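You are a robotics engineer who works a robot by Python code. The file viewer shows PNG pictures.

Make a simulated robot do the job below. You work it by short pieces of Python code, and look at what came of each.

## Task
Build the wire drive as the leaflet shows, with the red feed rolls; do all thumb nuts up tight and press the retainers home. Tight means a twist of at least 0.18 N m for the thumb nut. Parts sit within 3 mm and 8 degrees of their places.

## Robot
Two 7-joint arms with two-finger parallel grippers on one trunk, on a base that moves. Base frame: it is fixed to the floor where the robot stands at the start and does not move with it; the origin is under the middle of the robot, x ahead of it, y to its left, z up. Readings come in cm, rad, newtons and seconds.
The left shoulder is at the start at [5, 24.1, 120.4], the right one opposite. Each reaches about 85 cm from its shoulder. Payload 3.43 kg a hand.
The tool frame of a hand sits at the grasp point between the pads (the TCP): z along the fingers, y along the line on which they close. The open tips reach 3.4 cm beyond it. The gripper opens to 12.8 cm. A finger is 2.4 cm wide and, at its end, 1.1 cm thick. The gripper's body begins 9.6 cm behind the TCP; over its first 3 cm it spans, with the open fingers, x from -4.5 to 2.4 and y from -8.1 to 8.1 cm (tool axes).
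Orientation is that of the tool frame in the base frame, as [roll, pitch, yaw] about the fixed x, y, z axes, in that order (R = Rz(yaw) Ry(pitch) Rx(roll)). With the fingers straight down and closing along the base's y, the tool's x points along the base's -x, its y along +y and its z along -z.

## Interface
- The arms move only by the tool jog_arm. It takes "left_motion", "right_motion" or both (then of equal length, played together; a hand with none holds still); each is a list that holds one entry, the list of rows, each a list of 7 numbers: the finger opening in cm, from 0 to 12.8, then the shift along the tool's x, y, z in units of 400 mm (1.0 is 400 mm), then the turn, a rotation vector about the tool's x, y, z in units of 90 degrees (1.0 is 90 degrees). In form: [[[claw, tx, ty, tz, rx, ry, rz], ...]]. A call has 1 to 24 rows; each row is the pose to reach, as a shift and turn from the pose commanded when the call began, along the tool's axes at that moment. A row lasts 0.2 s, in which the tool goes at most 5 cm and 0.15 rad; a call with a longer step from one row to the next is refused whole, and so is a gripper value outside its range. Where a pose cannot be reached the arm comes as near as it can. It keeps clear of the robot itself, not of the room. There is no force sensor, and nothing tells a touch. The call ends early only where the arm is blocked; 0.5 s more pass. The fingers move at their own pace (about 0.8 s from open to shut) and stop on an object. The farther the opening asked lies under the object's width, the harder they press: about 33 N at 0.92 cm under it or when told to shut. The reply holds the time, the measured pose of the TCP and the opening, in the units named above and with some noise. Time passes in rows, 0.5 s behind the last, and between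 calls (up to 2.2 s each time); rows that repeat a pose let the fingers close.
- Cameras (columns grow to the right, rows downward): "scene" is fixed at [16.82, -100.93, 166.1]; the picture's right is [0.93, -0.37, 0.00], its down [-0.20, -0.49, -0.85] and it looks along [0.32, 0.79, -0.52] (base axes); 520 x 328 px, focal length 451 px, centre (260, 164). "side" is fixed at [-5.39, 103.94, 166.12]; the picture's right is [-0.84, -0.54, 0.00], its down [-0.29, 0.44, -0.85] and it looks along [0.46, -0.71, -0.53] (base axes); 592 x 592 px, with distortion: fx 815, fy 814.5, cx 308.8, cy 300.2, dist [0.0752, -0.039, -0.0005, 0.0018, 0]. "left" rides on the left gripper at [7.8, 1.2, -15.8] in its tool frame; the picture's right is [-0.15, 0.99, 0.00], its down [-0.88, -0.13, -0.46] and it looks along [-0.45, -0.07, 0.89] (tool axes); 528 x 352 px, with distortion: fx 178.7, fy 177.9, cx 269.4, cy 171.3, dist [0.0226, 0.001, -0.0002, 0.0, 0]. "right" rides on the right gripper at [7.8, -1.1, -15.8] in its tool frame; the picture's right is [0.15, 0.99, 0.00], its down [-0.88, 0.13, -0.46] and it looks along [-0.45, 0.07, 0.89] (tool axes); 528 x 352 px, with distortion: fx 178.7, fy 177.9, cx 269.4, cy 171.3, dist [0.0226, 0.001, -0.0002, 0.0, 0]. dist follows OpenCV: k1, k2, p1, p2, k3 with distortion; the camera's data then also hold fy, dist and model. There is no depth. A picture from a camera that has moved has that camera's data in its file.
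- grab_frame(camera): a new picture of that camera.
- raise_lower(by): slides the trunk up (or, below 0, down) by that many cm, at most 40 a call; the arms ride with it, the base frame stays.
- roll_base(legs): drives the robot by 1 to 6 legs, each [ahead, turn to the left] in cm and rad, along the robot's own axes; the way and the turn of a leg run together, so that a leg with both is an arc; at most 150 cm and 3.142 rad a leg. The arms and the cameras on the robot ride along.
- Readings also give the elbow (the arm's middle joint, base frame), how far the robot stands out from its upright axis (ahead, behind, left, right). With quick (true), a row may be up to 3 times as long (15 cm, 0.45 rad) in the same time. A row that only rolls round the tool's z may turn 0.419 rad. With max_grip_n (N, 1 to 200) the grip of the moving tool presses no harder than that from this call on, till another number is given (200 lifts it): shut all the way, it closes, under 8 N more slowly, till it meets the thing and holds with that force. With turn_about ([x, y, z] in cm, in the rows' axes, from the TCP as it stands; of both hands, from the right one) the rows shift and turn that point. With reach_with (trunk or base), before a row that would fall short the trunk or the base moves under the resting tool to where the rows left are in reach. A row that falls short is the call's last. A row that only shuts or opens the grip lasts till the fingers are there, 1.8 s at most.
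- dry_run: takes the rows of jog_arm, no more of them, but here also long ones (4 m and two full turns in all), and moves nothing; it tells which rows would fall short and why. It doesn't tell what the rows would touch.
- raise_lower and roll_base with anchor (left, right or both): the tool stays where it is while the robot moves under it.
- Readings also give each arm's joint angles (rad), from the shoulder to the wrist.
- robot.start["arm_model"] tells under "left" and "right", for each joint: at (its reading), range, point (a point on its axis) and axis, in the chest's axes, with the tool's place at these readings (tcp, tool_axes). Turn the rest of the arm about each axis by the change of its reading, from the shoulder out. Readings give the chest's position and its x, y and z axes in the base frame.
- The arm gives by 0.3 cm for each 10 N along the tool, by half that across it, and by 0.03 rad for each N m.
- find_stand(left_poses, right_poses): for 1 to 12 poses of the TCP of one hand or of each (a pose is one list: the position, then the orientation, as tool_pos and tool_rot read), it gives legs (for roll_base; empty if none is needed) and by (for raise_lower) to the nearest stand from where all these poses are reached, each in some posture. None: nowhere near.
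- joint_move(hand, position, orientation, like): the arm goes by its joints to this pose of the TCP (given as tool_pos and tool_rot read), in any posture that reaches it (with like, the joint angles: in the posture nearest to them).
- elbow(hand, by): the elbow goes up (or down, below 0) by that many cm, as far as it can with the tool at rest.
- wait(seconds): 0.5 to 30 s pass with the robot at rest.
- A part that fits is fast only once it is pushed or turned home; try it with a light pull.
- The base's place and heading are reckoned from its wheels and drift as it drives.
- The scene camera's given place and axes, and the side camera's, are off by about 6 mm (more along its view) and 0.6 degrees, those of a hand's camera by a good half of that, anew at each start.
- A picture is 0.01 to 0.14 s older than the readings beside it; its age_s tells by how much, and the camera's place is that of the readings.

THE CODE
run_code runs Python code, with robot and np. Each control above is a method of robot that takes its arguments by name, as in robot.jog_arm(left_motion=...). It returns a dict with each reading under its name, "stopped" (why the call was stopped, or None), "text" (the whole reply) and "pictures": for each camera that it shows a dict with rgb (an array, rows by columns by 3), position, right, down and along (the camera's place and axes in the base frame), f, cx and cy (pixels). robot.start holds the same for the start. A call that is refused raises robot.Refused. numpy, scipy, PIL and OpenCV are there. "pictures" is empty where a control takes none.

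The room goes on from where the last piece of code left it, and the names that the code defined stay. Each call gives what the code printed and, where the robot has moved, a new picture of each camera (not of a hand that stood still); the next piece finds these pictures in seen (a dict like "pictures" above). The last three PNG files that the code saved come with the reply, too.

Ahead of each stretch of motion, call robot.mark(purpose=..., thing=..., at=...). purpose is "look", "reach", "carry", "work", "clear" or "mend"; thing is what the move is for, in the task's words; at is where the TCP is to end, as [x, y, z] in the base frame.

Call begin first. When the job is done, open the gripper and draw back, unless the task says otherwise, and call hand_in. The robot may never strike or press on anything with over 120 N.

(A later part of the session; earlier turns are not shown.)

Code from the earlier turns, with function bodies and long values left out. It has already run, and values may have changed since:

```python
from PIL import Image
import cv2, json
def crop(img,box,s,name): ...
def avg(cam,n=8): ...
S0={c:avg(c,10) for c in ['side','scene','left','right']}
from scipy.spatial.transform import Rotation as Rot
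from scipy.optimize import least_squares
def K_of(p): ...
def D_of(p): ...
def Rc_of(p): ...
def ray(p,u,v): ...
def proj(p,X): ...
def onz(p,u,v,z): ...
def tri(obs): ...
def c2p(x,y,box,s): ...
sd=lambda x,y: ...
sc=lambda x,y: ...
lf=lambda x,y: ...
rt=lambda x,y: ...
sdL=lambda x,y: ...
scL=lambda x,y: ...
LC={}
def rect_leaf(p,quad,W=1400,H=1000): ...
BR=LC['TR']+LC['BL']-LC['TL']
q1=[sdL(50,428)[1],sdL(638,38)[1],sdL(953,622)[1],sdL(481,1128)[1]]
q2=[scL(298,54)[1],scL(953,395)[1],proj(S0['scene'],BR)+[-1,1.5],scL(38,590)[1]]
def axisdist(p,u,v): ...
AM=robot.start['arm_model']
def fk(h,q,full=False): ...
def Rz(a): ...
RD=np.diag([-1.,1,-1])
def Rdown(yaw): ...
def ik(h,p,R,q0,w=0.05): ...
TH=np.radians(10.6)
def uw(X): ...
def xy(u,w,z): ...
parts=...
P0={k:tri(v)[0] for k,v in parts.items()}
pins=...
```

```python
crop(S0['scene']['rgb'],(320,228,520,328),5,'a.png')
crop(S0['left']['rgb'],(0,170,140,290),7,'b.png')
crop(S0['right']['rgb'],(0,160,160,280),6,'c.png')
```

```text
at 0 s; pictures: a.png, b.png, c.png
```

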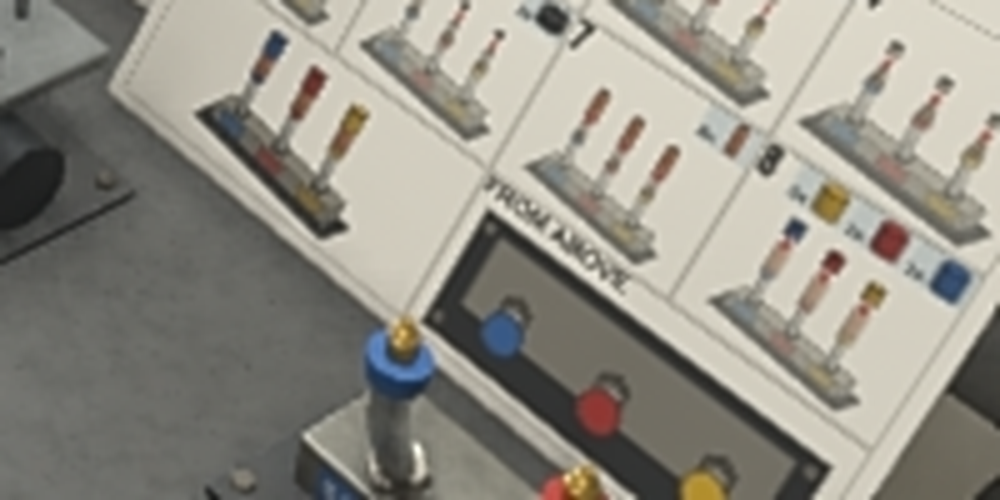

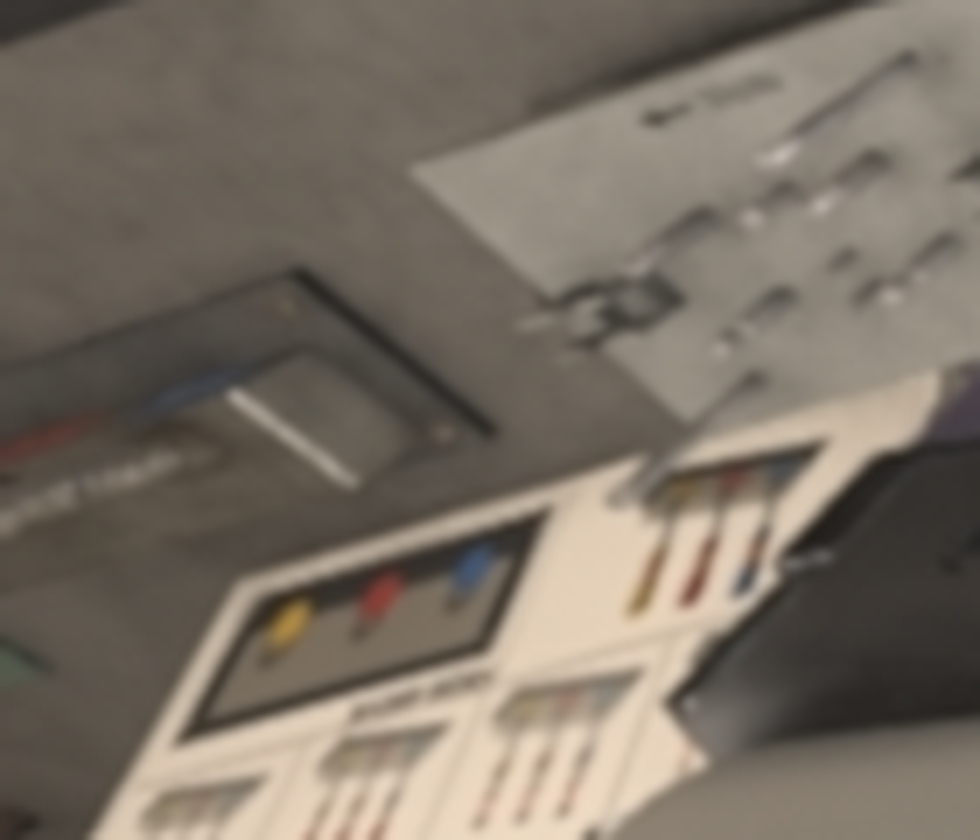

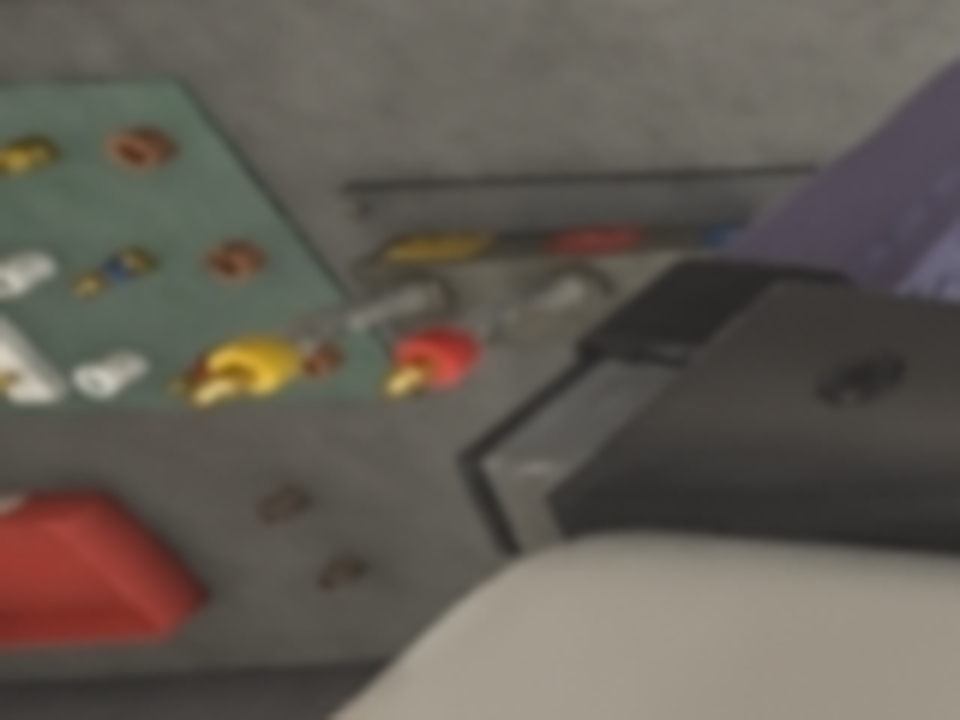

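```python
X,e=tri([(S0['scene'],c2p(583,472,(320,228),5)),(S0['right'],c2p(398,386,(0,160),6))]);print(X,uw(X),e)
B=onz(S0['scene'],*c2p(403,328,(320,228),5),X[2]);print('blue',uw(B))
print('fixture corners',[uw(onz(S0['left'],*c2p(x,y,(0,170),7),81)) for x,y in [(297,268),(495,432)]])
print('plate far corners',[uw(onz(S0['scene'],*sc(x,y)[1],88.2)) for x,y in [(509,444),(820,751),(1089,619),(755,345)]])
# stand
UB,WB=16.5,-24
def to_chest(p_uw,zc=120.26): return np.array(p_uw)-[UB,WB,zc]
qL=np.array(robot.start['left_joint angles'])
for nm,p,yaw in [('gear',(49,26,85),0),('pin',(49,-4,85),0),('red1',(67,-4,85),0),('knob',(66,26,87),0),('NL',(55,-22,95),0),('FR',(59,-29,95),0),('stud',(62.5,-33,101),0),('stud',(62.5,-33,101),90),('stud',(62.5,-33,101),-180),('out',(57,-35,93),-90),('green',(62,9,85),90)]:
    q0=qL.copy();q0[6]+=np.radians(yaw)
    q,e=ik('left',to_chest(p),Rdown(np.radians(yaw)),q0);print(nm,yaw,q,round(e,3),fk('left',q,True)[2][3]+[UB,WB,120.26])
```

```text
[ 69.45 -60.31  95.76] [ 57.17 -72.05  95.76] [array([ 1. , -1.3]), array([ 0.2, -1.1])]
blue [ 56.4  -63.5   95.76]
fixture corners [array([ 54.52, -59.5 ,  81.  ]), array([ 65.62, -59.57,  81.  ])]
plate far corners [array([ 49.12, -13.68,  88.2 ]), array([ 49.3 , -38.18,  88.2 ]), array([ 63.97, -37.9 ,  88.2 ]), array([ 63.62, -13.3 ,  88.2 ])]
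gear 0 [-1.07  1.48  0.72  1.87  1.42 -1.25  0.25] 0.0 [ 20.99  31.11 118.26]
pin 0 [-1.15  2.5   0.62  2.24  1.41 -0.83  1.5 ] 0.0 [ 45.55  17.64 129.17]
red1 0 [-1.15  2.57  0.65  1.72  1.89 -0.8   0.86] 4.672 [ 46.5   15.98 129.64]
knob 0 [-1.15  2.26  0.42  1.21  2.21 -0.96 -0.03] 0.001 [ 40.83  23.53 126.85]
NL 0 [-1.15  2.57  1.12  2.11  1.77 -1.07  1.42] 8.223 [ 46.5   15.48 130.44]
FR 0 [-1.15  2.57  1.14  2.05  1.78 -0.99  1.37] 14.327 [ 46.5   15.47 130.47]
stud 0 [-1.15  2.57  1.27  1.97  1.85 -1.06  1.32] 17.066 [ 46.44  15.39 130.72]
stud 90 [-1.15  2.57  1.27  1.97  1.85 -1.06  2.89] 17.074 [ 46.44  15.39 130.72]
stud -180 [-1.15  2.57  1.27  1.97  1.85 -1.06 -1.82] 17.07 [ 46.44  15.39 130.72]
out -90 [-1.15  2.57  1.13  2.12  1.75 -0.89 -0.12] 19.136 [ 46.5   15.48 130.45]
green 90 [-1.15  2.34  0.56  1.71  1.83 -0.86  2.23] 0.0 [ 42.62  21.61 127.8 ]
at 0 s; pictures: none, as the robot has not moved
```

```python
def all_ik(h,p,R,n=60,seed=0):
    rng=np.random.default_rng(seed);rg=np.array(AM[h]['range']);out=[]
    for i in range(n):
        q,e=ik(h,p,R,rng.uniform(rg[:,0],rg[:,1]),0.01)
        if e<0.05: out.append((np.min(np.minimum(q-rg[:,0],rg[:,1]-q)[:6]),q))
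    return sorted(out,key=lambda a:-a[0])
for nm,p,yaw in [('gearD',(49,26,85),0),('pin',(49,-4,85),0),('NL',(55,-22,95),0),('stud',(62.5,-33,101),0)]:
    print(nm)
    for m,q in all_ik('left',to_chest(p),Rdown(np.radians(yaw)),40)[:7]: print('  ',round(m,2),q,fk('left',q,True)[2][3]+[UB,WB,120.26])
```

```text
gearD
   0.65 [ 0.23  1.66 -0.69  1.87  1.52 -1.11  0.27] [ 22.64  31.1  122.13]
   0.65 [ 0.41  1.65 -0.85  1.87  1.51 -1.13  0.26] [ 22.37  31.14 121.58]
   0.65 [ 0.68  1.63 -1.1   1.87  1.49 -1.15  0.26] [ 22.09  31.17 120.97]
   0.65 [ 0.99  1.63 -1.4   1.87  1.48 -1.17  0.26] [ 21.85  31.18 120.44]
   0.65 [ 1.35  1.63 -1.74  1.87  1.46 -1.19  0.26] [ 21.61  31.18 119.88]
   0.65 [ 0.72  1.63 -1.14  1.87 -1.65  1.15 -2.88] [ 22.05  31.17 120.89]
   0.59 [ 1.59  1.63 -1.97  1.87 -1.69  1.21 -2.88] [ 21.44  31.17 119.47]
pin
   0.27 [ 0.75  0.89 -1.1   2.24  1.06 -1.7   1.2 ] [ 36.42  23.15 105.7 ]
   0.27 [ 1.23  0.95 -1.64  2.24  1.2  -1.43  1.32] [ 39.94  24.22 113.63]
   0.27 [ 1.39  0.94 -1.81  2.24  1.24 -1.34  1.36] [ 40.98  23.97 116.16]
   0.27 [ 0.95  0.94 -1.33  2.24 -2.01  1.58 -1.88] [ 38.    23.98 109.16]
   0.27 [ 0.97  0.94 -1.35  2.24 -2.01  1.57 -1.88] [ 38.13  24.02 109.44]
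   0.27 [ 1.77  0.81 -2.26  2.24 -1.81  1.06 -1.7 ] [ 43.74  21.55 123.55]
   0.24 [ 0.66  0.86 -0.99  2.24  1.02 -1.76  1.16] [ 35.53  22.45 103.84]
NL
   0.61 [ 1.69  0.3  -1.75  1.84  1.64 -1.4   1.52] [ 51.51   7.45 123.53]
   0.59 [ 1.9   0.24 -1.97  1.84 -1.33  1.19 -1.66] [ 50.68   5.76 129.3 ]
   0.47 [ 1.56  0.32 -1.61  1.84  1.55 -1.53  1.52] [ 51.58   7.84 119.78]
   0.41 [ 1.5   0.32 -1.54  1.84 -1.64  1.59 -1.62] [ 51.5    7.86 118.08]
   0.36 [ 1.44  0.31 -1.49  1.84 -1.68  1.64 -1.62] [ 51.38   7.78 116.59]
   0.15 [ 1.23  0.27 -1.26  1.84  1.3  -1.85  1.48] [ 50.34   6.64 110.75]
   0.11 [ 2.33 -0.09 -2.45  1.84  2.46 -0.71  1.12] [ 44.82  -3.95 140.38]
stud
   0.3 [ 1.66 -0.1  -1.54  1.18  1.64 -1.62  1.28] [ 52.04  -4.87 122.92]
   0.3 [ 1.75 -0.1  -1.68  1.18  1.78 -1.53  1.27] [ 51.69  -4.97 125.53]
   0.3 [ 1.77 -0.1  -1.71  1.18 -1.32  1.5  -1.88] [ 51.55  -5.04 126.19]
   0.3 [ 1.78 -0.1  -1.72  1.18 -1.31  1.49 -1.88] [ 51.51  -5.07 126.37]
   0.3 [ 1.79 -0.11 -1.74  1.18 -1.29  1.48 -1.88] [ 51.44  -5.12 126.66]
   0.28 [ 1.56 -0.11 -1.4   1.18 -1.65  1.72 -1.86] [ 52.12  -5.13 120.21]
   0.15 [ 1.43 -0.14 -1.21  1.18  1.29 -1.86  1.26] [ 51.72  -6.09 116.63]
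at 0 s; pictures: none, as the robot has not moved
```

```python
def elbow_ik(h,p,R,q0,dz):
    rg=np.array(AM[h]['range'])
    def f(q):
        a,B,pts,_=fk(h,q,True);return np.r_[a-p,30*Rot.from_matrix(B@R.T).as_rotvec(),0.05*(pts[3][2]-dz),0.01*(q-q0)]
    s=least_squares(f,q0,bounds=(rg[:,0],rg[:,1]));return s.x,np.linalg.norm(s.fun[:6])
tests=[('ret2',(48.5,31.7,85)),('gearD',(49,26,85.5)),('gearDup',(49,26,99)),('nut3',(48.5,18,85)),('gearA',(47,6,85)),('knob',(66,26.5,87)),('brass',(68,9,85)),('NL',(55,-22,93)),('out',(57,-36,93)),('stud',(62.5,-33,98)),('studup',(62.5,-33,104))]
for ub,wb,hd in [(16.5,-24,0),(13,-25,0),(13,-25,5),(14,-28,5),(12,-26,0)]:
    print(ub,wb,hd);o=[]
    for nm,p in tests:
        pc=Rz(-np.radians(hd))@(np.array(p)-[ub,wb,120.26])
        q,e=elbow_ik('left',pc,Rdown(-np.radians(hd)),np.array([1.7,.6,-1.8,1.6,1.5,-1.3,1.]),3)
        o.append(f"{nm}:q1={q[0]:.2f},q2={q[1]:.2f},q4={q[3]:.2f}"+('' if e<.05 else f' ERR{e:.1f}'))
    print('  ',' | '.join(o))
def eul(R): return Rot.from_matrix(R).as_euler('xyz')
r=robot.find_stand(left_poses=[list(xy(*p))+list(eul(Rdown(TH))) for _,p in tests]);print(r['text'])
r=robot.dry_run(left_motion=[[[12.8,-0.1,-0.5,0.2,0,0,0],[12.8,0,-1.0,0.5,0,0,0]]]);print(r)
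```

```text
16.5 -24 0
   ret2:q1=0.25,q2=1.70,q4=1.71 | gearD:q1=0.09,q2=1.70,q4=1.87 | gearDup:q1=0.95,q2=1.74,q4=1.94 | nut3:q1=2.15,q2=1.55,q4=2.08 | gearA:q1=1.94,q2=1.20,q4=2.30 | knob:q1=1.82,q2=1.02,q4=1.20 | brass:q1=1.76,q2=0.78,q4=1.43 | NL:q1=1.69,q2=0.29,q4=1.83 | out:q1=1.69,q2=-0.18,q4=1.31 | stud:q1=1.68,q2=-0.10,q4=1.19 | studup:q1=1.66,q2=-0.11,q4=1.16
13 -25 0
   ret2:q1=2.17,q2=1.53,q4=1.56 | gearD:q1=2.17,q2=1.51,q4=1.73 | gearDup:q1=0.26,q2=1.67,q4=1.80 | nut3:q1=2.11,q2=1.40,q4=1.94 | gearA:q1=1.90,q2=1.16,q4=2.17 | knob:q1=1.78,q2=0.85,q4=0.95 | brass:q1=1.74,q2=0.67,q4=1.22 | NL:q1=1.69,q2=0.30,q4=1.72 | out:q1=1.69,q2=-0.17,q4=1.20 | stud:q1=1.68,q2=-0.12,q4=1.04 | studup:q1=1.66,q2=-0.13,q4=1.01
13 -25 5
   ret2:q1=2.05,q2=1.31,q4=1.50 | gearD:q1=2.04,q2=1.29,q4=1.67 | gearDup:q1=2.22,q2=1.41,q4=1.74 | nut3:q1=1.96,q2=1.23,q4=1.88 | gearA:q1=1.82,q2=1.03,q4=2.10 | knob:q1=1.74,q2=0.65,q4=0.80 | brass:q1=1.73,q2=0.49,q4=1.09 | NL:q1=1.68,q2=0.19,q4=1.63 | out:q1=1.70,q2=-0.30,q4=1.08 | stud:q1=1.68,q2=-0.27,q4=0.89 | studup:q1=1.66,q2=-0.28,q4=0.84
14 -28 5
   ret2:q1=2.05,q2=1.34,q4=1.43 | gearD:q1=2.09,q2=1.33,q4=1.62 | gearDup:q1=2.40,q2=1.44,q4=1.68 | nut3:q1=2.05,q2=1.29,q4=1.85 | gearA:q1=1.87,q2=1.12,q4=2.11 | knob:q1=1.72,q2=0.68,q4=0.73 | brass:q1=1.74,q2=0.56,q4=1.11 | NL:q1=1.69,q2=0.29,q4=1.73 | out:q1=1.69,q2=-0.18,q4=1.25 | stud:q1=1.68,q2=-0.13,q4=1.08 | studup:q1=1.66,q2=-0.14,q4=1.05
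12 -26 0
   ret2:q1=2.13,q2=1.48,q4=1.49 | gearD:q1=2.15,q2=1.46,q4=1.67 | gearDup:q1=2.63,q2=1.56,q4=1.73 | nut3:q1=2.11,q2=1.38,q4=1.89 | gearA:q1=1.90,q2=1.17,q4=2.13 | knob:q1=1.77,q2=0.78,q4=0.83 | brass:q1=1.74,q2=0.64,q4=1.15 | NL:q1=1.69,q2=0.32,q4=1.71 | out:q1=1.69,q2=-0.15,q4=1.19 | stud:q1=1.68,q2=-0.10,q4=1.02 | studup:q1=1.66,q2=-0.11,q4=0.99
legs: [[0.0, -0.785], [31.82, 0.0], [0.0, 0.785]]
by: 0.0
{'stopped': None, 'text': 'left hand would fall short: row 1, 2 (row 1: joint 1, 2 at its end (1 is at the shoulder); short by 7.0 cm and 0.0 rad; another posture of the arm reaches the last pose; with reach_with the robot looks for a place from which the rows are in reach)', 'left hand would fall short': 'row 1, 2 (row 1: joint 1, 2 at its end (1 is at the shoulder); short by 7.0 cm and 0.0 rad; another posture of the arm reaches the last pose; with reach_with the robot looks for a place from which the rows are in reach)', 'pictures': {}}
at 0 s; pictures: scene, side
```

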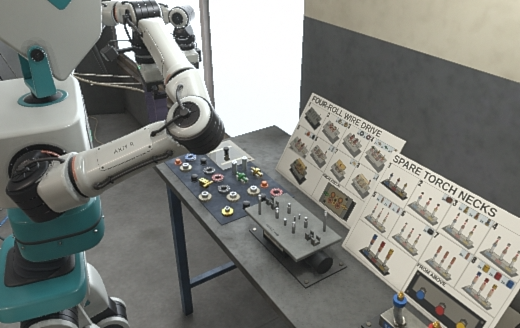

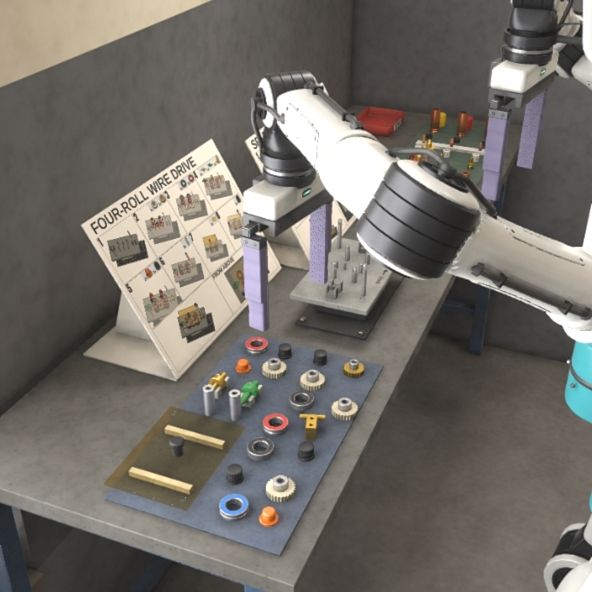

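```python
np.set_printoptions(precision=4)
for i in range(5):
    r=robot.grab_frame(camera='left');p=r['pictures']['left'];print(p['position'],p['along'],p['right'],p['age_s'])
print(r.keys())
s=robot.start
for h in ['left','right']:
    p=s['pictures'][h];R=Rot.from_euler('xyz',s[h+'_tool_rot']).as_matrix()
    print(h,s[h+'_tool_pos'],s[h+'_tool_rot'],R.T@(p['position']-s[h+'_tool_pos']),'\n',(R.T@Rc_of(p)).T)
a=robot.grab_frame(camera='left')['pictures']['left']['rgb'].astype(float);print(np.std(a-S0['left']['rgbf']))
np.set_printoptions(precision=2)
```

```text
[ 37.58  30.16 129.13] [ 0.4526 -0.0662 -0.8893] [0.1462 0.9892 0.0007] 0.023
[ 37.58  30.16 129.13] [ 0.4526 -0.0662 -0.8893] [0.1462 0.9892 0.0007] 0.023
[ 37.58  30.16 129.13] [ 0.4526 -0.0662 -0.8893] [0.1462 0.9892 0.0007] 0.023
[ 37.58  30.16 129.13] [ 0.4526 -0.0662 -0.8893] [0.1462 0.9892 0.0007] 0.023
[ 37.58  30.16 129.13] [ 0.4526 -0.0662 -0.8893] [0.1462 0.9892 0.0007] 0.023
dict_keys(['stopped', 'text', 'taken', 'pictures'])
left [45.27, 29.2, 113.44] [-3.141, 0.001, -3.139] [  7.6718   0.9706 -15.6983] 
 [[-0.1488  0.9889 -0.0012]
 [-0.8797 -0.1329 -0.4565]
 [-0.4516 -0.0669  0.8897]]
right [29.98, -5.1, 121.78] [3.14, -0.001, -3.141] [  7.8065  -1.0701 -15.8839] 
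 [[ 0.1469  0.9892  0.    ]
 [-0.88    0.1307 -0.4566]
 [-0.4517  0.067   0.8897]]
0.9352695414188722
at 0 s; pictures: none, as the robot has not moved
```

```python
LOG=[]
def rec(r,tag=''):
    LOG.append((tag,r));return r
robot.mark(purpose='reach',thing='wire drive plate and parts mat',at=[55.9,15.0,113.4])
r=rec(robot.roll_base(legs=[[0,-0.909],[30.4,0],[0,1.146]]),'base');print(r['text'])
```

```text
t: 7.3
left_tool_pos: [55.98, 15.14, 113.5]
left_tool_rot: [3.141, 0.002, -2.897]
left_finger_gap: 12.8
left_joint angles: [-0.745, 2.297, 0.958, 1.67, 2.084, -1.581, 0.663]
left_elbow: [27.92, 26.04, 135.53]
right_tool_pos: [49.33, -21.79, 121.74]
right_tool_rot: [3.139, 0.001, -2.9]
right_finger_gap: 12.8
right_joint angles: [1.934, 0.311, -1.091, 1.841, -1.031, 2.002, -1.405]
right_elbow: [58.62, -46.88, 131.93]
trunk travel left (down, up): [-37.5, 2.6]
robot x, y, heading: [19.05, -24.01, 0.244]
stands out: [50.1, 28.0, 53.5, 38.3]
chest position: [18.76, -23.9, 120.5]
chest axes: [[0.9706, 0.2407, -0.0001], [-0.2407, 0.9706, 0.0002], [0.0001, -0.0002, 1.0]]
at 7 s; pictures: scene, right, left, side
```

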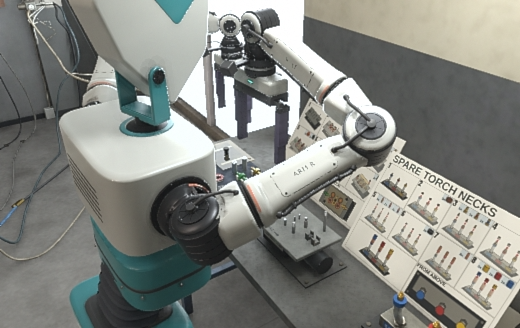

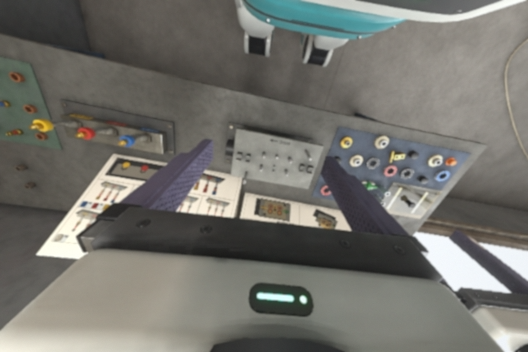

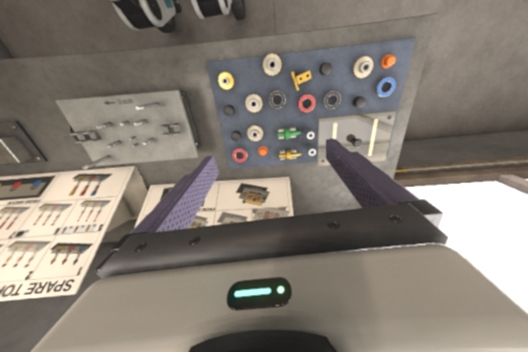

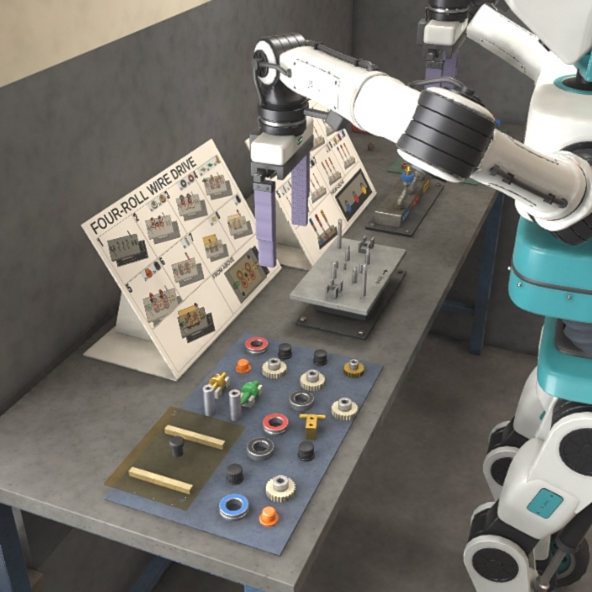

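```python
S1={c:avg(c,10) for c in ['side','scene','left','right']}
R1=r
Image.fromarray(rect_leaf(S1['side'],q1)).save('a.png')
crop(S1['side']['rgb'],(280,205,420,345),8,'b.png')
crop(S1['left']['rgb'],(40,30,430,240),3.5,'c.png')
```

```text
at 7 s; pictures: a.png, b.png, c.png
```

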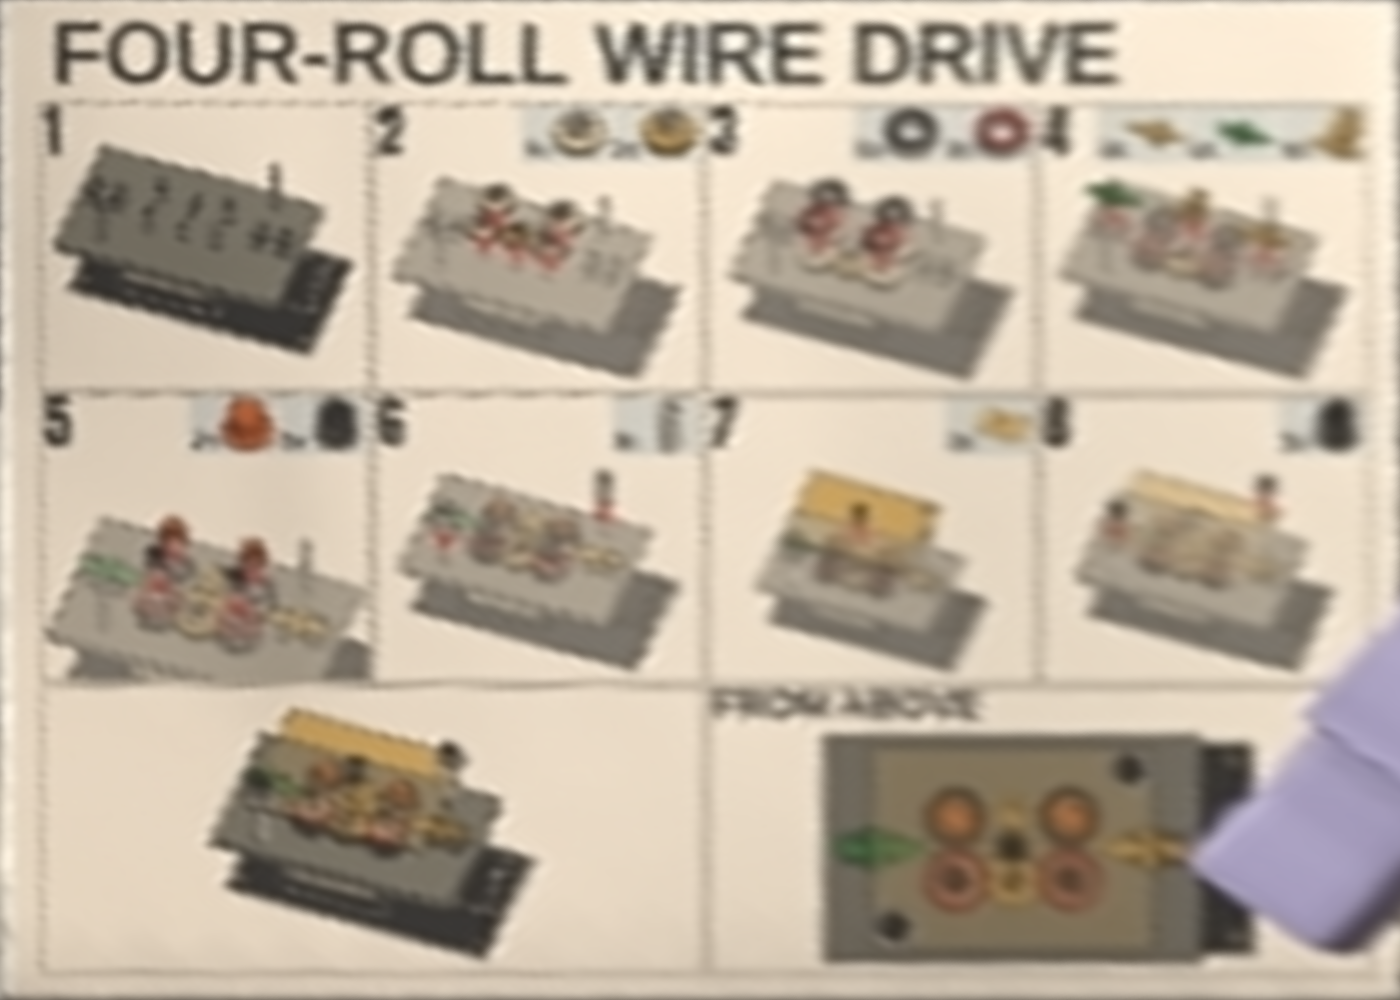

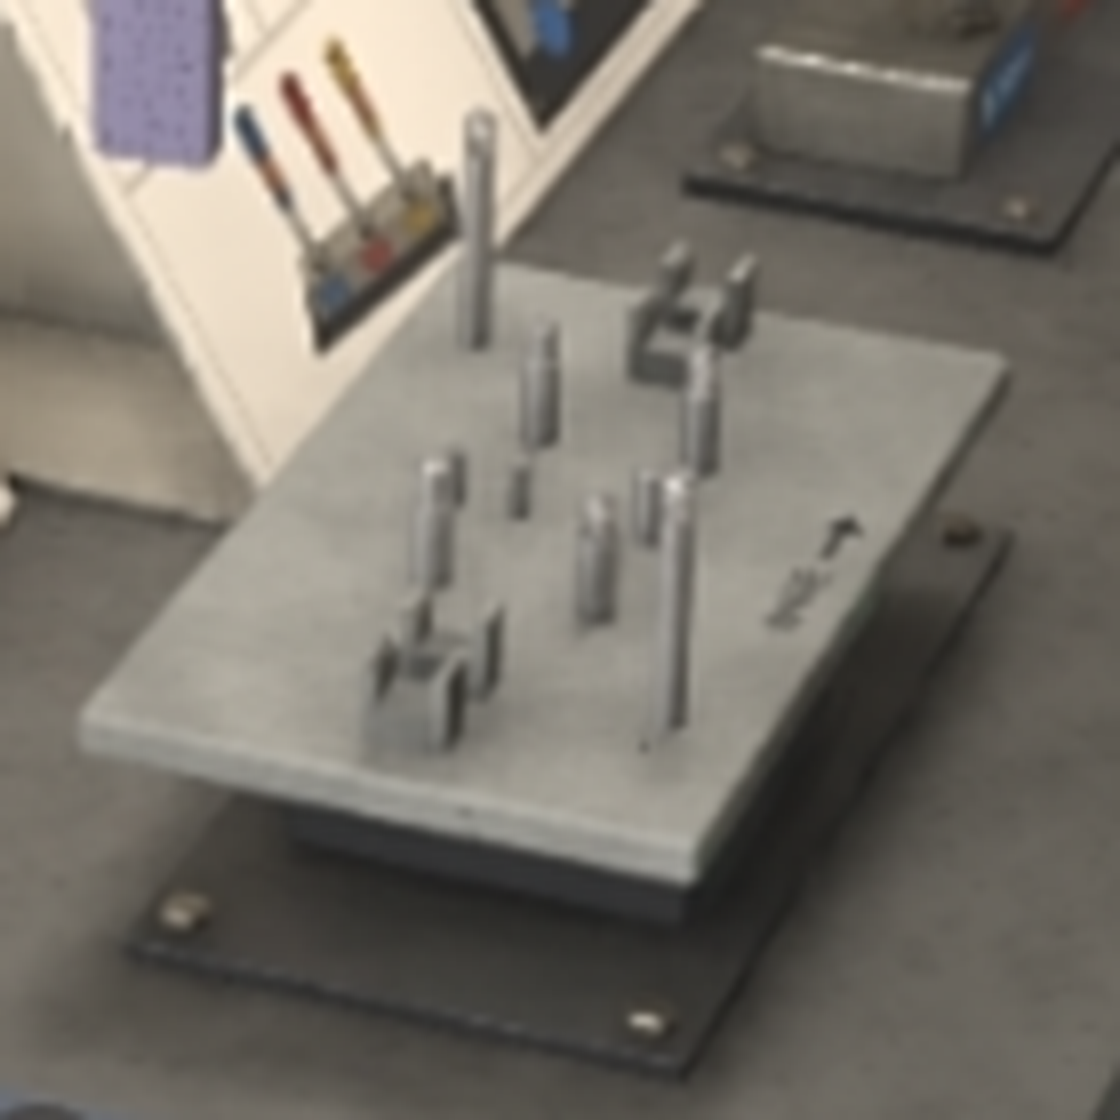

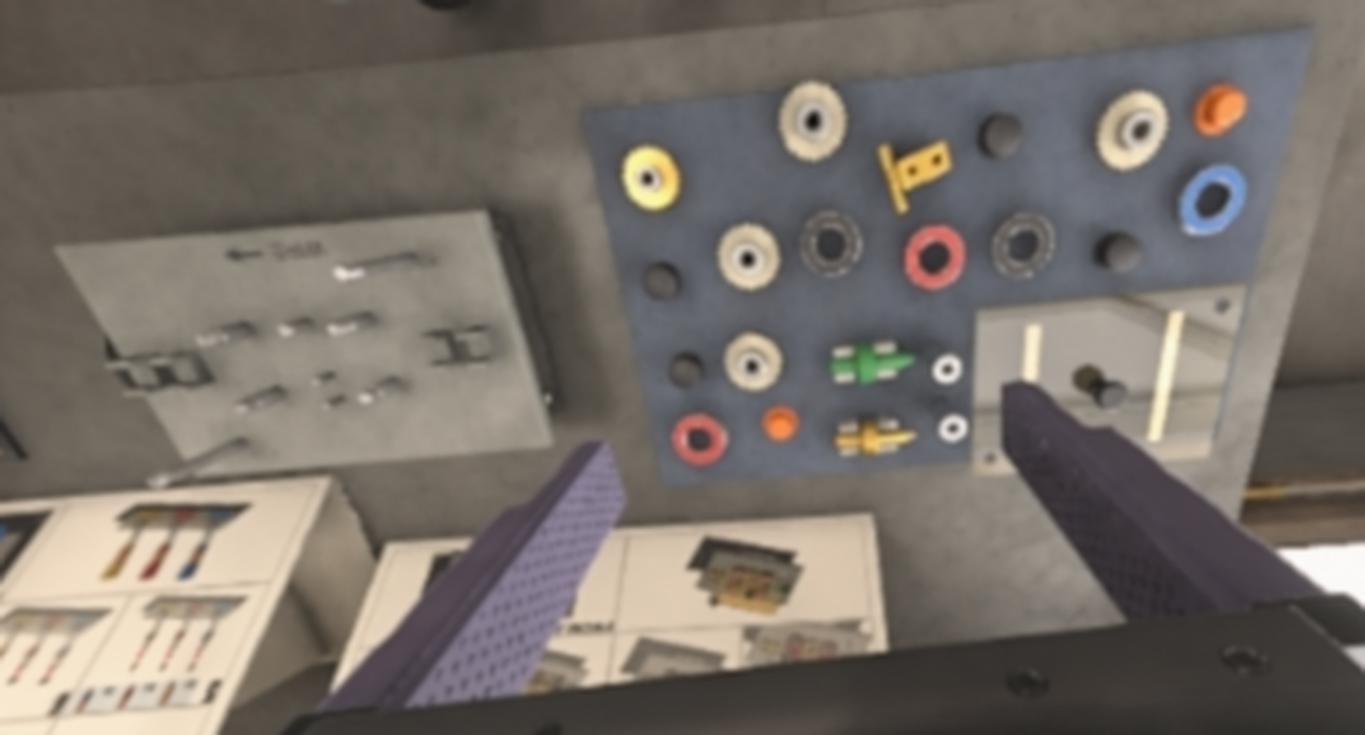

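```python
lf1=lambda x,y:(S1['left'],c2p(x,y,(40,30),3.5))
o1={'pinion':(647,178),'gearA':(814,120),'gearB':(748,259),'gearC':(751,366),'gearD':(1141,131),'red1':(699,439),'red2':(935,257),'grey1':(831,243),'grey2':(1024,245),'sp1':(947,369),'sp2':(953,428),'studNL':(346,272),'plNL':(486,210),'plNR':(56,246)}
P0['plNL']=np.array([51.48,-3.68,88.2]);P0['plNR']=np.array([56.01,-28.56,88.2])
for k,v in o1.items():
    X=onz(S1['left'],*lf1(*v)[1],P0[k][2]);print(k,X,X-P0[k],uw(X))
for h in ['left','right']:
    p=R1['pictures'][h];R=Rot.from_euler('xyz',R1[h+'_tool_rot']).as_matrix()
    print(h,R.T@(p['position']-R1[h+'_tool_pos']),p['position'],S1[h]['position'])
crop(S1['right']['rgb'],(215,110,475,240),5,'a.png')
```

```text
pinion [49.21  4.16 83.39] [ 0.2 -0.5  0. ] [49.14 -4.96 83.39]
gearA [44.95 14.61 83.28] [ 0.12 -0.05  0.  ] [46.87  6.09 83.28]
gearB [53.49 10.94 83.34] [ 0.37 -0.31  0.  ] [54.59  0.91 83.34]
gearC [60.97 11.56 83.26] [ 0.56 -0.33  0.  ] [62.06  0.15 83.26]
gearD [43.66 35.26 82.95] [0.22 0.35 0.  ] [49.4  26.62 82.95]
red1 [67.59  7.7  82.39] [ 0.58 -0.5   0.  ] [67.85 -4.86 82.39]
red2 [52.26 23.97 82.04] [0.27 0.09 0.  ] [55.78 13.95 82.04]
grey1 [52.03 16.56 82.12] [ 0.19 -0.12  0.  ] [54.19  6.71 82.12]
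grey2 [50.92 30.02 81.97] [0.26 0.2  0.  ] [55.57 20.14 81.97]
sp1 [59.14 25.47 85.85] [0.44 0.03 0.  ] [62.81 14.15 85.85]
sp2 [63.43 26.77 85.95] [ 0.57 -0.08  0.  ] [67.27 14.64 85.95]
studNL [54.87 -8.7  94.91] [ 0.47 -0.76  0.  ] [ 52.33 -18.64  94.91]
plNL [51.77 -4.25 88.2 ] [ 0.29 -0.57  0.  ] [ 50.1 -13.7  88.2]
plNR [ 56.57 -29.51  88.2 ] [ 0.56 -0.95  0.  ] [ 50.18 -39.41  88.2 ]
Traceback (most recent call last):
  File "code14", line 8, in <module>
    p=R1['pictures'][h];R=Rot.from_euler('xyz',R1[h+'_tool_rot']).as_matrix()
      ~~~~~~~~~~~~~~^^^
KeyError: 'left'
at 7 s; pictures: none, as the robot has not moved
```

```python
from scipy.spatial.transform import Slerp
RT=Rz(-TH)
def T(p):
    q=dict(p)
    for k in ['position','right','down','along']: q[k]=RT@np.array(p[k],float)
    return q
def meas(r,h='left'): return RT@np.array(r[h+'_tool_pos']),RT@Rot.from_euler('xyz',r[h+'_tool_rot']).as_matrix()
def camtool(p,h='left'):
    # tool pose implied by the camera's reported pose (nominal mount)
    R=Rc_of(p)@MOUNT[h][1].T; return p['position']-R@MOUNT[h][0],R
def _m(sg):
    a=np.array([-7.8,-1.17*sg,15.8-0.26]);r_=np.array([-0.1483*sg,0.9889,0]);al=np.array([-0.4516,-0.0677*sg,0.8897]);al/=np.linalg.norm(al);r_-=al*(r_@al);r_/=np.linalg.norm(r_)
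    return np.array([7.8,1.17*sg,-15.8]),np.c_[r_,np.cross(al,r_),al]
MOUNT={'left':_m(1),'right':_m(-1)}
for h in ['left','right']:
    a,A=camtool(T(S1[h]),h);b,Bm=meas(R1,h);print(h,a,b,Rot.from_matrix(A@RD.T).as_rotvec()*1000,Rot.from_matrix(Bm@RD.T).as_rotvec()*1000)
    a,A=camtool(S0[h],h);print('  start',a,robot.start[h+'_tool_pos'],np.array(AM[h]['tcp'])+robot.start['chest position'])
CMD={h:[*meas(R1,h),12.8] for h in ['left','right']}
def rows_of(h,poses):
    p0,R0,_=CMD[h]
    return [[float(c),*map(float,R0.T@(p-p0)/40),*map(float,Rot.from_matrix(R0.T@R).as_rotvec()/(np.pi/2))] for p,R,c in poses]
def ease(n):
    t=np.arange(1,n+1)/n;return t*t*(3-2*t)*0.6+0.4*t
def bez(P,t):
    P=[np.array(p,float) for p in P]
    while len(P)>1: P=[a+(b-a)*t for a,b in zip(P[:-1],P[1:])]
    return P[0]
Rx=lambda a:Rot.from_euler('x',a).as_matrix();Ry=lambda a:Rot.from_euler('y',a).as_matrix()
zt=np.array([0.08,0.98,-0.2]);zt/=np.linalg.norm(zt);xt=np.array([0,0,1.])-zt*zt[2];xt/=np.linalg.norm(xt)
RObs=np.c_[xt,np.cross(zt,xt),zt];camObs=np.array([43,-49,104.]);pObs=camObs-RObs@MOUNT['right'][0];print('tcp',pObs,'tips',pObs+3.4*zt,'wrist',pObs-23.6*zt)
pc=dict(S1['right']);Rc=RObs@MOUNT['right'][1];pc.update(position=camObs,right=Rc[:,0],down=Rc[:,1],along=Rc[:,2])
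for k in ['NL','NR','FL','FR','studNL','studFR']: print(k,proj(pc,uw(P0[k])+[0,-.5,.7]))
p0,R0,_=CMD['right'];sl=Slerp([0,1],Rot.from_matrix([R0,RObs]));print(Rot.from_matrix(R0.T@RObs).magnitude())
pathR=[(bez([p0,[46,-36,112],pObs+[0,-4,8],pObs],t),sl(min(1,t*1.1)).as_matrix(),max(0.4,12.8*(1-2*t))) for t in ease(22)]
print(robot.dry_run(right_motion=[rows_of('right',pathR)])['text'])
CH=np.array([18.9,-23.95,120.35]);HD=0.243
def to_ch(p,R): return Rz(TH-HD)@(np.array(p)-RT@CH),Rz(TH-HD)@R
def from_ch(p): return (Rz(HD-TH)@np.array(p).T).T+RT@CH
q=np.array(R1['right_joint angles'])
for p,R,c in pathR[::3]:
    q,e=ik('right',*to_ch(p,R),q,0.3);pts=from_ch(fk('right',q,True)[2]);print(p,q,round(e,2),pts[3],pts[5])
```

```text
left [ 57.69   4.53 113.4 ] [ 57.81   4.58 113.5 ] [-0.29  1.2  60.23] [ 0.65 -1.98 59.59]
  start [ 45.4   29.02 113.34] [45.27, 29.2, 113.44] [ 45.47  29.09 113.26]
right [ 44.37 -30.41 121.86] [ 44.48 -30.49 121.74] [ 0.82  2.28 56.2 ] [ 2.62 -0.93 56.59]
  start [ 29.98  -5.01 121.86] [29.98, -5.1, 121.78] [ 30.1   -5.18 121.7 ]
tcp [ 45.3  -35.21  93.21] tips [ 45.57 -31.89  92.53] wrist [ 43.42 -58.26  97.91]
NL [323.2  129.11]
NR [340.35 153.58]
FL [347.51 130.21]
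FR [368.65 157.79]
studNL [305.87  98.98]
studFR [429.82 155.73]
2.0737534640345463
every row is in reach
[ 44.58 -30.85 121.1 ] [ 1.91  0.35 -1.09  1.86 -1.03  1.98 -1.38] 0.0 [ 48.81 -58.07 131.03] [ 45.15 -31.54 144.68]
[ 44.95 -32.44 118.05] [ 1.78  0.51 -1.07  1.96 -1.02  1.85 -1.31] 0.0 [ 48.4  -62.86 127.01] [ 48.   -36.32 141.12]
[ 45.28 -34.36 113.67] [ 1.58  0.76 -1.05  2.08 -1.02  1.65 -1.25] 0.0 [ 45.36 -69.47 121.46] [ 50.73 -43.12 134.9 ]
[ 45.45 -36.02 108.57] [ 1.32  1.05 -1.07  2.18 -0.99  1.36 -1.29] 0.0 [ 38.66 -75.83 117.09] [ 51.74 -50.35 126.23]
[ 45.44 -36.91 103.4 ] [ 1.05  1.29 -1.15  2.23 -0.88  1.01 -1.44] 0.0 [ 31.53 -79.53 115.98] [ 50.32 -56.06 116.31]
[ 45.37 -36.85  98.81] [ 0.78  1.39 -1.23  2.22 -0.62  0.7  -1.72] 0.01 [ 27.97 -80.58 115.54] [ 47.01 -58.93 106.98]
[ 45.31 -36.08  95.3 ] [ 0.49  1.36 -1.19  2.18 -0.27  0.54 -2.06] 0.01 [ 26.86 -80.39 113.31] [ 43.44 -59.13 100.01]
[ 45.3  -35.21  93.21] [ 0.46  1.3  -1.21  2.14 -0.29  0.52 -2.09] 0.0 [ 27.45 -79.78 111.55] [ 43.42 -58.26  97.91]
at 7 s; pictures: scene, side
```

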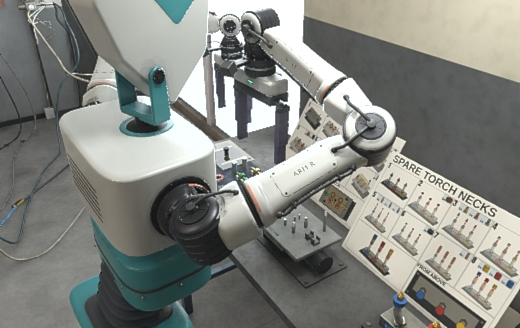

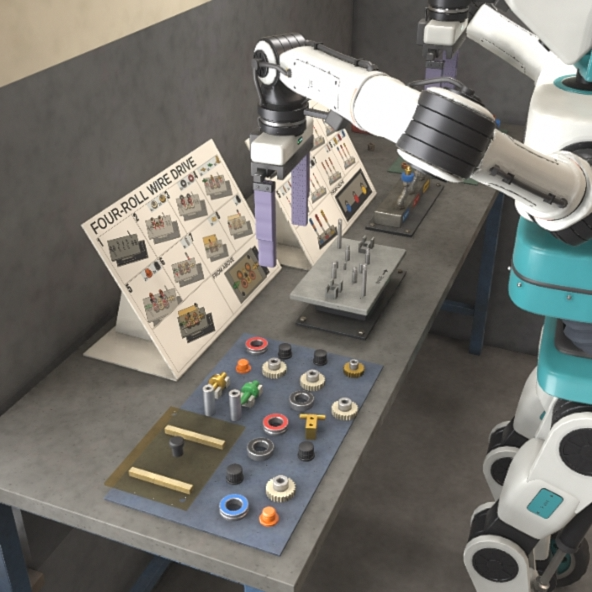

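```python
LAST={}
def play(left=None,right=None,tag='',**kw):
    a={}
    if left is not None: a['left_motion']=[rows_of('left',left)]
    if right is not None: a['right_motion']=[rows_of('right',right)]
    r=rec(robot.jog_arm(**a,**kw),tag);LAST['r']=r
    for h,ps in (('left',left),('right',right)):
        if ps is not None: CMD[h]=[np.array(ps[-1][0],float),ps[-1][1],ps[-1][2]]
    LOG[-1]=(tag,r,[CMD['left'][0].copy(),CMD['left'][1].copy(),CMD['left'][2]])
    if r['stopped']: print('STOPPED',r['stopped'])
    return r
def mark(purpose,thing,p): robot.mark(purpose=purpose,thing=thing,at=[round(float(x),1) for x in RT.T@np.array(p,float)])
mark('look','wire drive plate',pObs)
r=play(right=pathR,tag='park');print(r['text']);print(meas(r,'right')[0],pObs,r['pictures'].keys())
```

```text
t: 12.0
left_tool_pos: [55.96, 15.19, 113.48]
left_tool_rot: [3.141, 0.0, -2.897]
left_finger_gap: 12.8
left_joint angles: [-0.747, 2.295, 0.958, 1.672, 2.082, -1.58, 0.663]
left_elbow: [27.82, 25.96, 135.69]
right_tool_pos: [51.11, -26.38, 93.33]
right_tool_rot: [-3.129, -1.369, 1.665]
right_finger_gap: 0.35
right_joint angles: [0.607, 1.307, -1.372, 2.136, -0.208, 0.517, -2.164]
right_elbow: [42.55, -73.17, 112.82]
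right joints allow a turn about the tool's z of: [5.76, -1.571]
trunk travel left (down, up): [-37.5, 2.6]
robot x, y, heading: [19.05, -24.01, 0.244]
stands out: [50.2, 28.0, 53.6, 60.0]
chest position: [18.86, -23.95, 120.48]
chest axes: [[0.9705, 0.2409, -0.0001], [-0.2409, 0.9705, 0.0], [0.0001, 0.0, 1.0]]
[ 45.39 -35.33  93.33] [ 45.3  -35.21  93.21] dict_keys([])
at 12 s; pictures: scene, right, side
```

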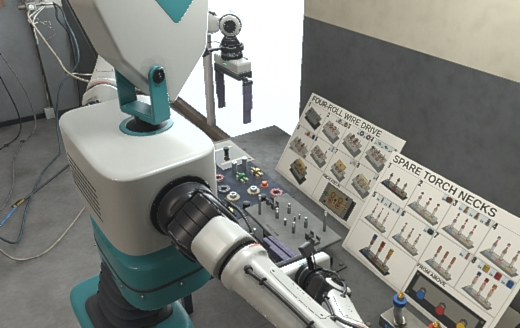

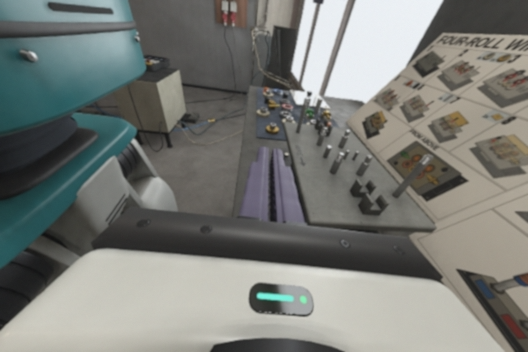

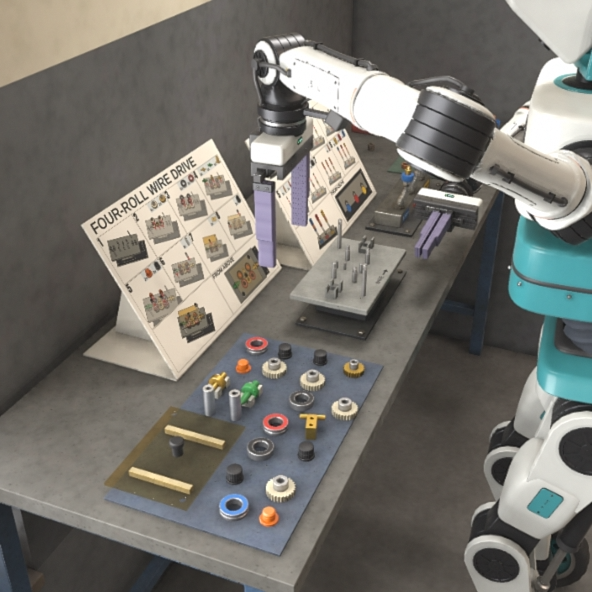

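```python
S2={c:T(avg(c,10)) for c in ['side','scene','left','right']}
crop(S2['right']['rgb'],(270,80,450,240),7,'a.png')
crop(S2['right']['rgb'],(345,25,528,225),6,'b.png')
for c in ['left','right']: print(c,S2[c]['position'],T(S1[c])['position'],camtool(S2[c],c)[0],meas(r,c)[0])
print(S2['left']['along']*1000,T(S1['left'])['along']*1000)
```

```text
left [ 49.85   5.26 129.2 ] [ 49.85   5.23 129.21] [ 57.68   4.57 113.39] [ 57.8    4.64 113.48]
right [ 43.09 -49.03 104.24] [ 36.69 -32.02 137.68] [ 45.33 -35.24  93.44] [ 45.39 -35.33  93.33]
[ 453.4   -39.88 -890.4 ] [ 453.76  -40.66 -890.2 ]
at 12 s; pictures: a.png, b.png
```

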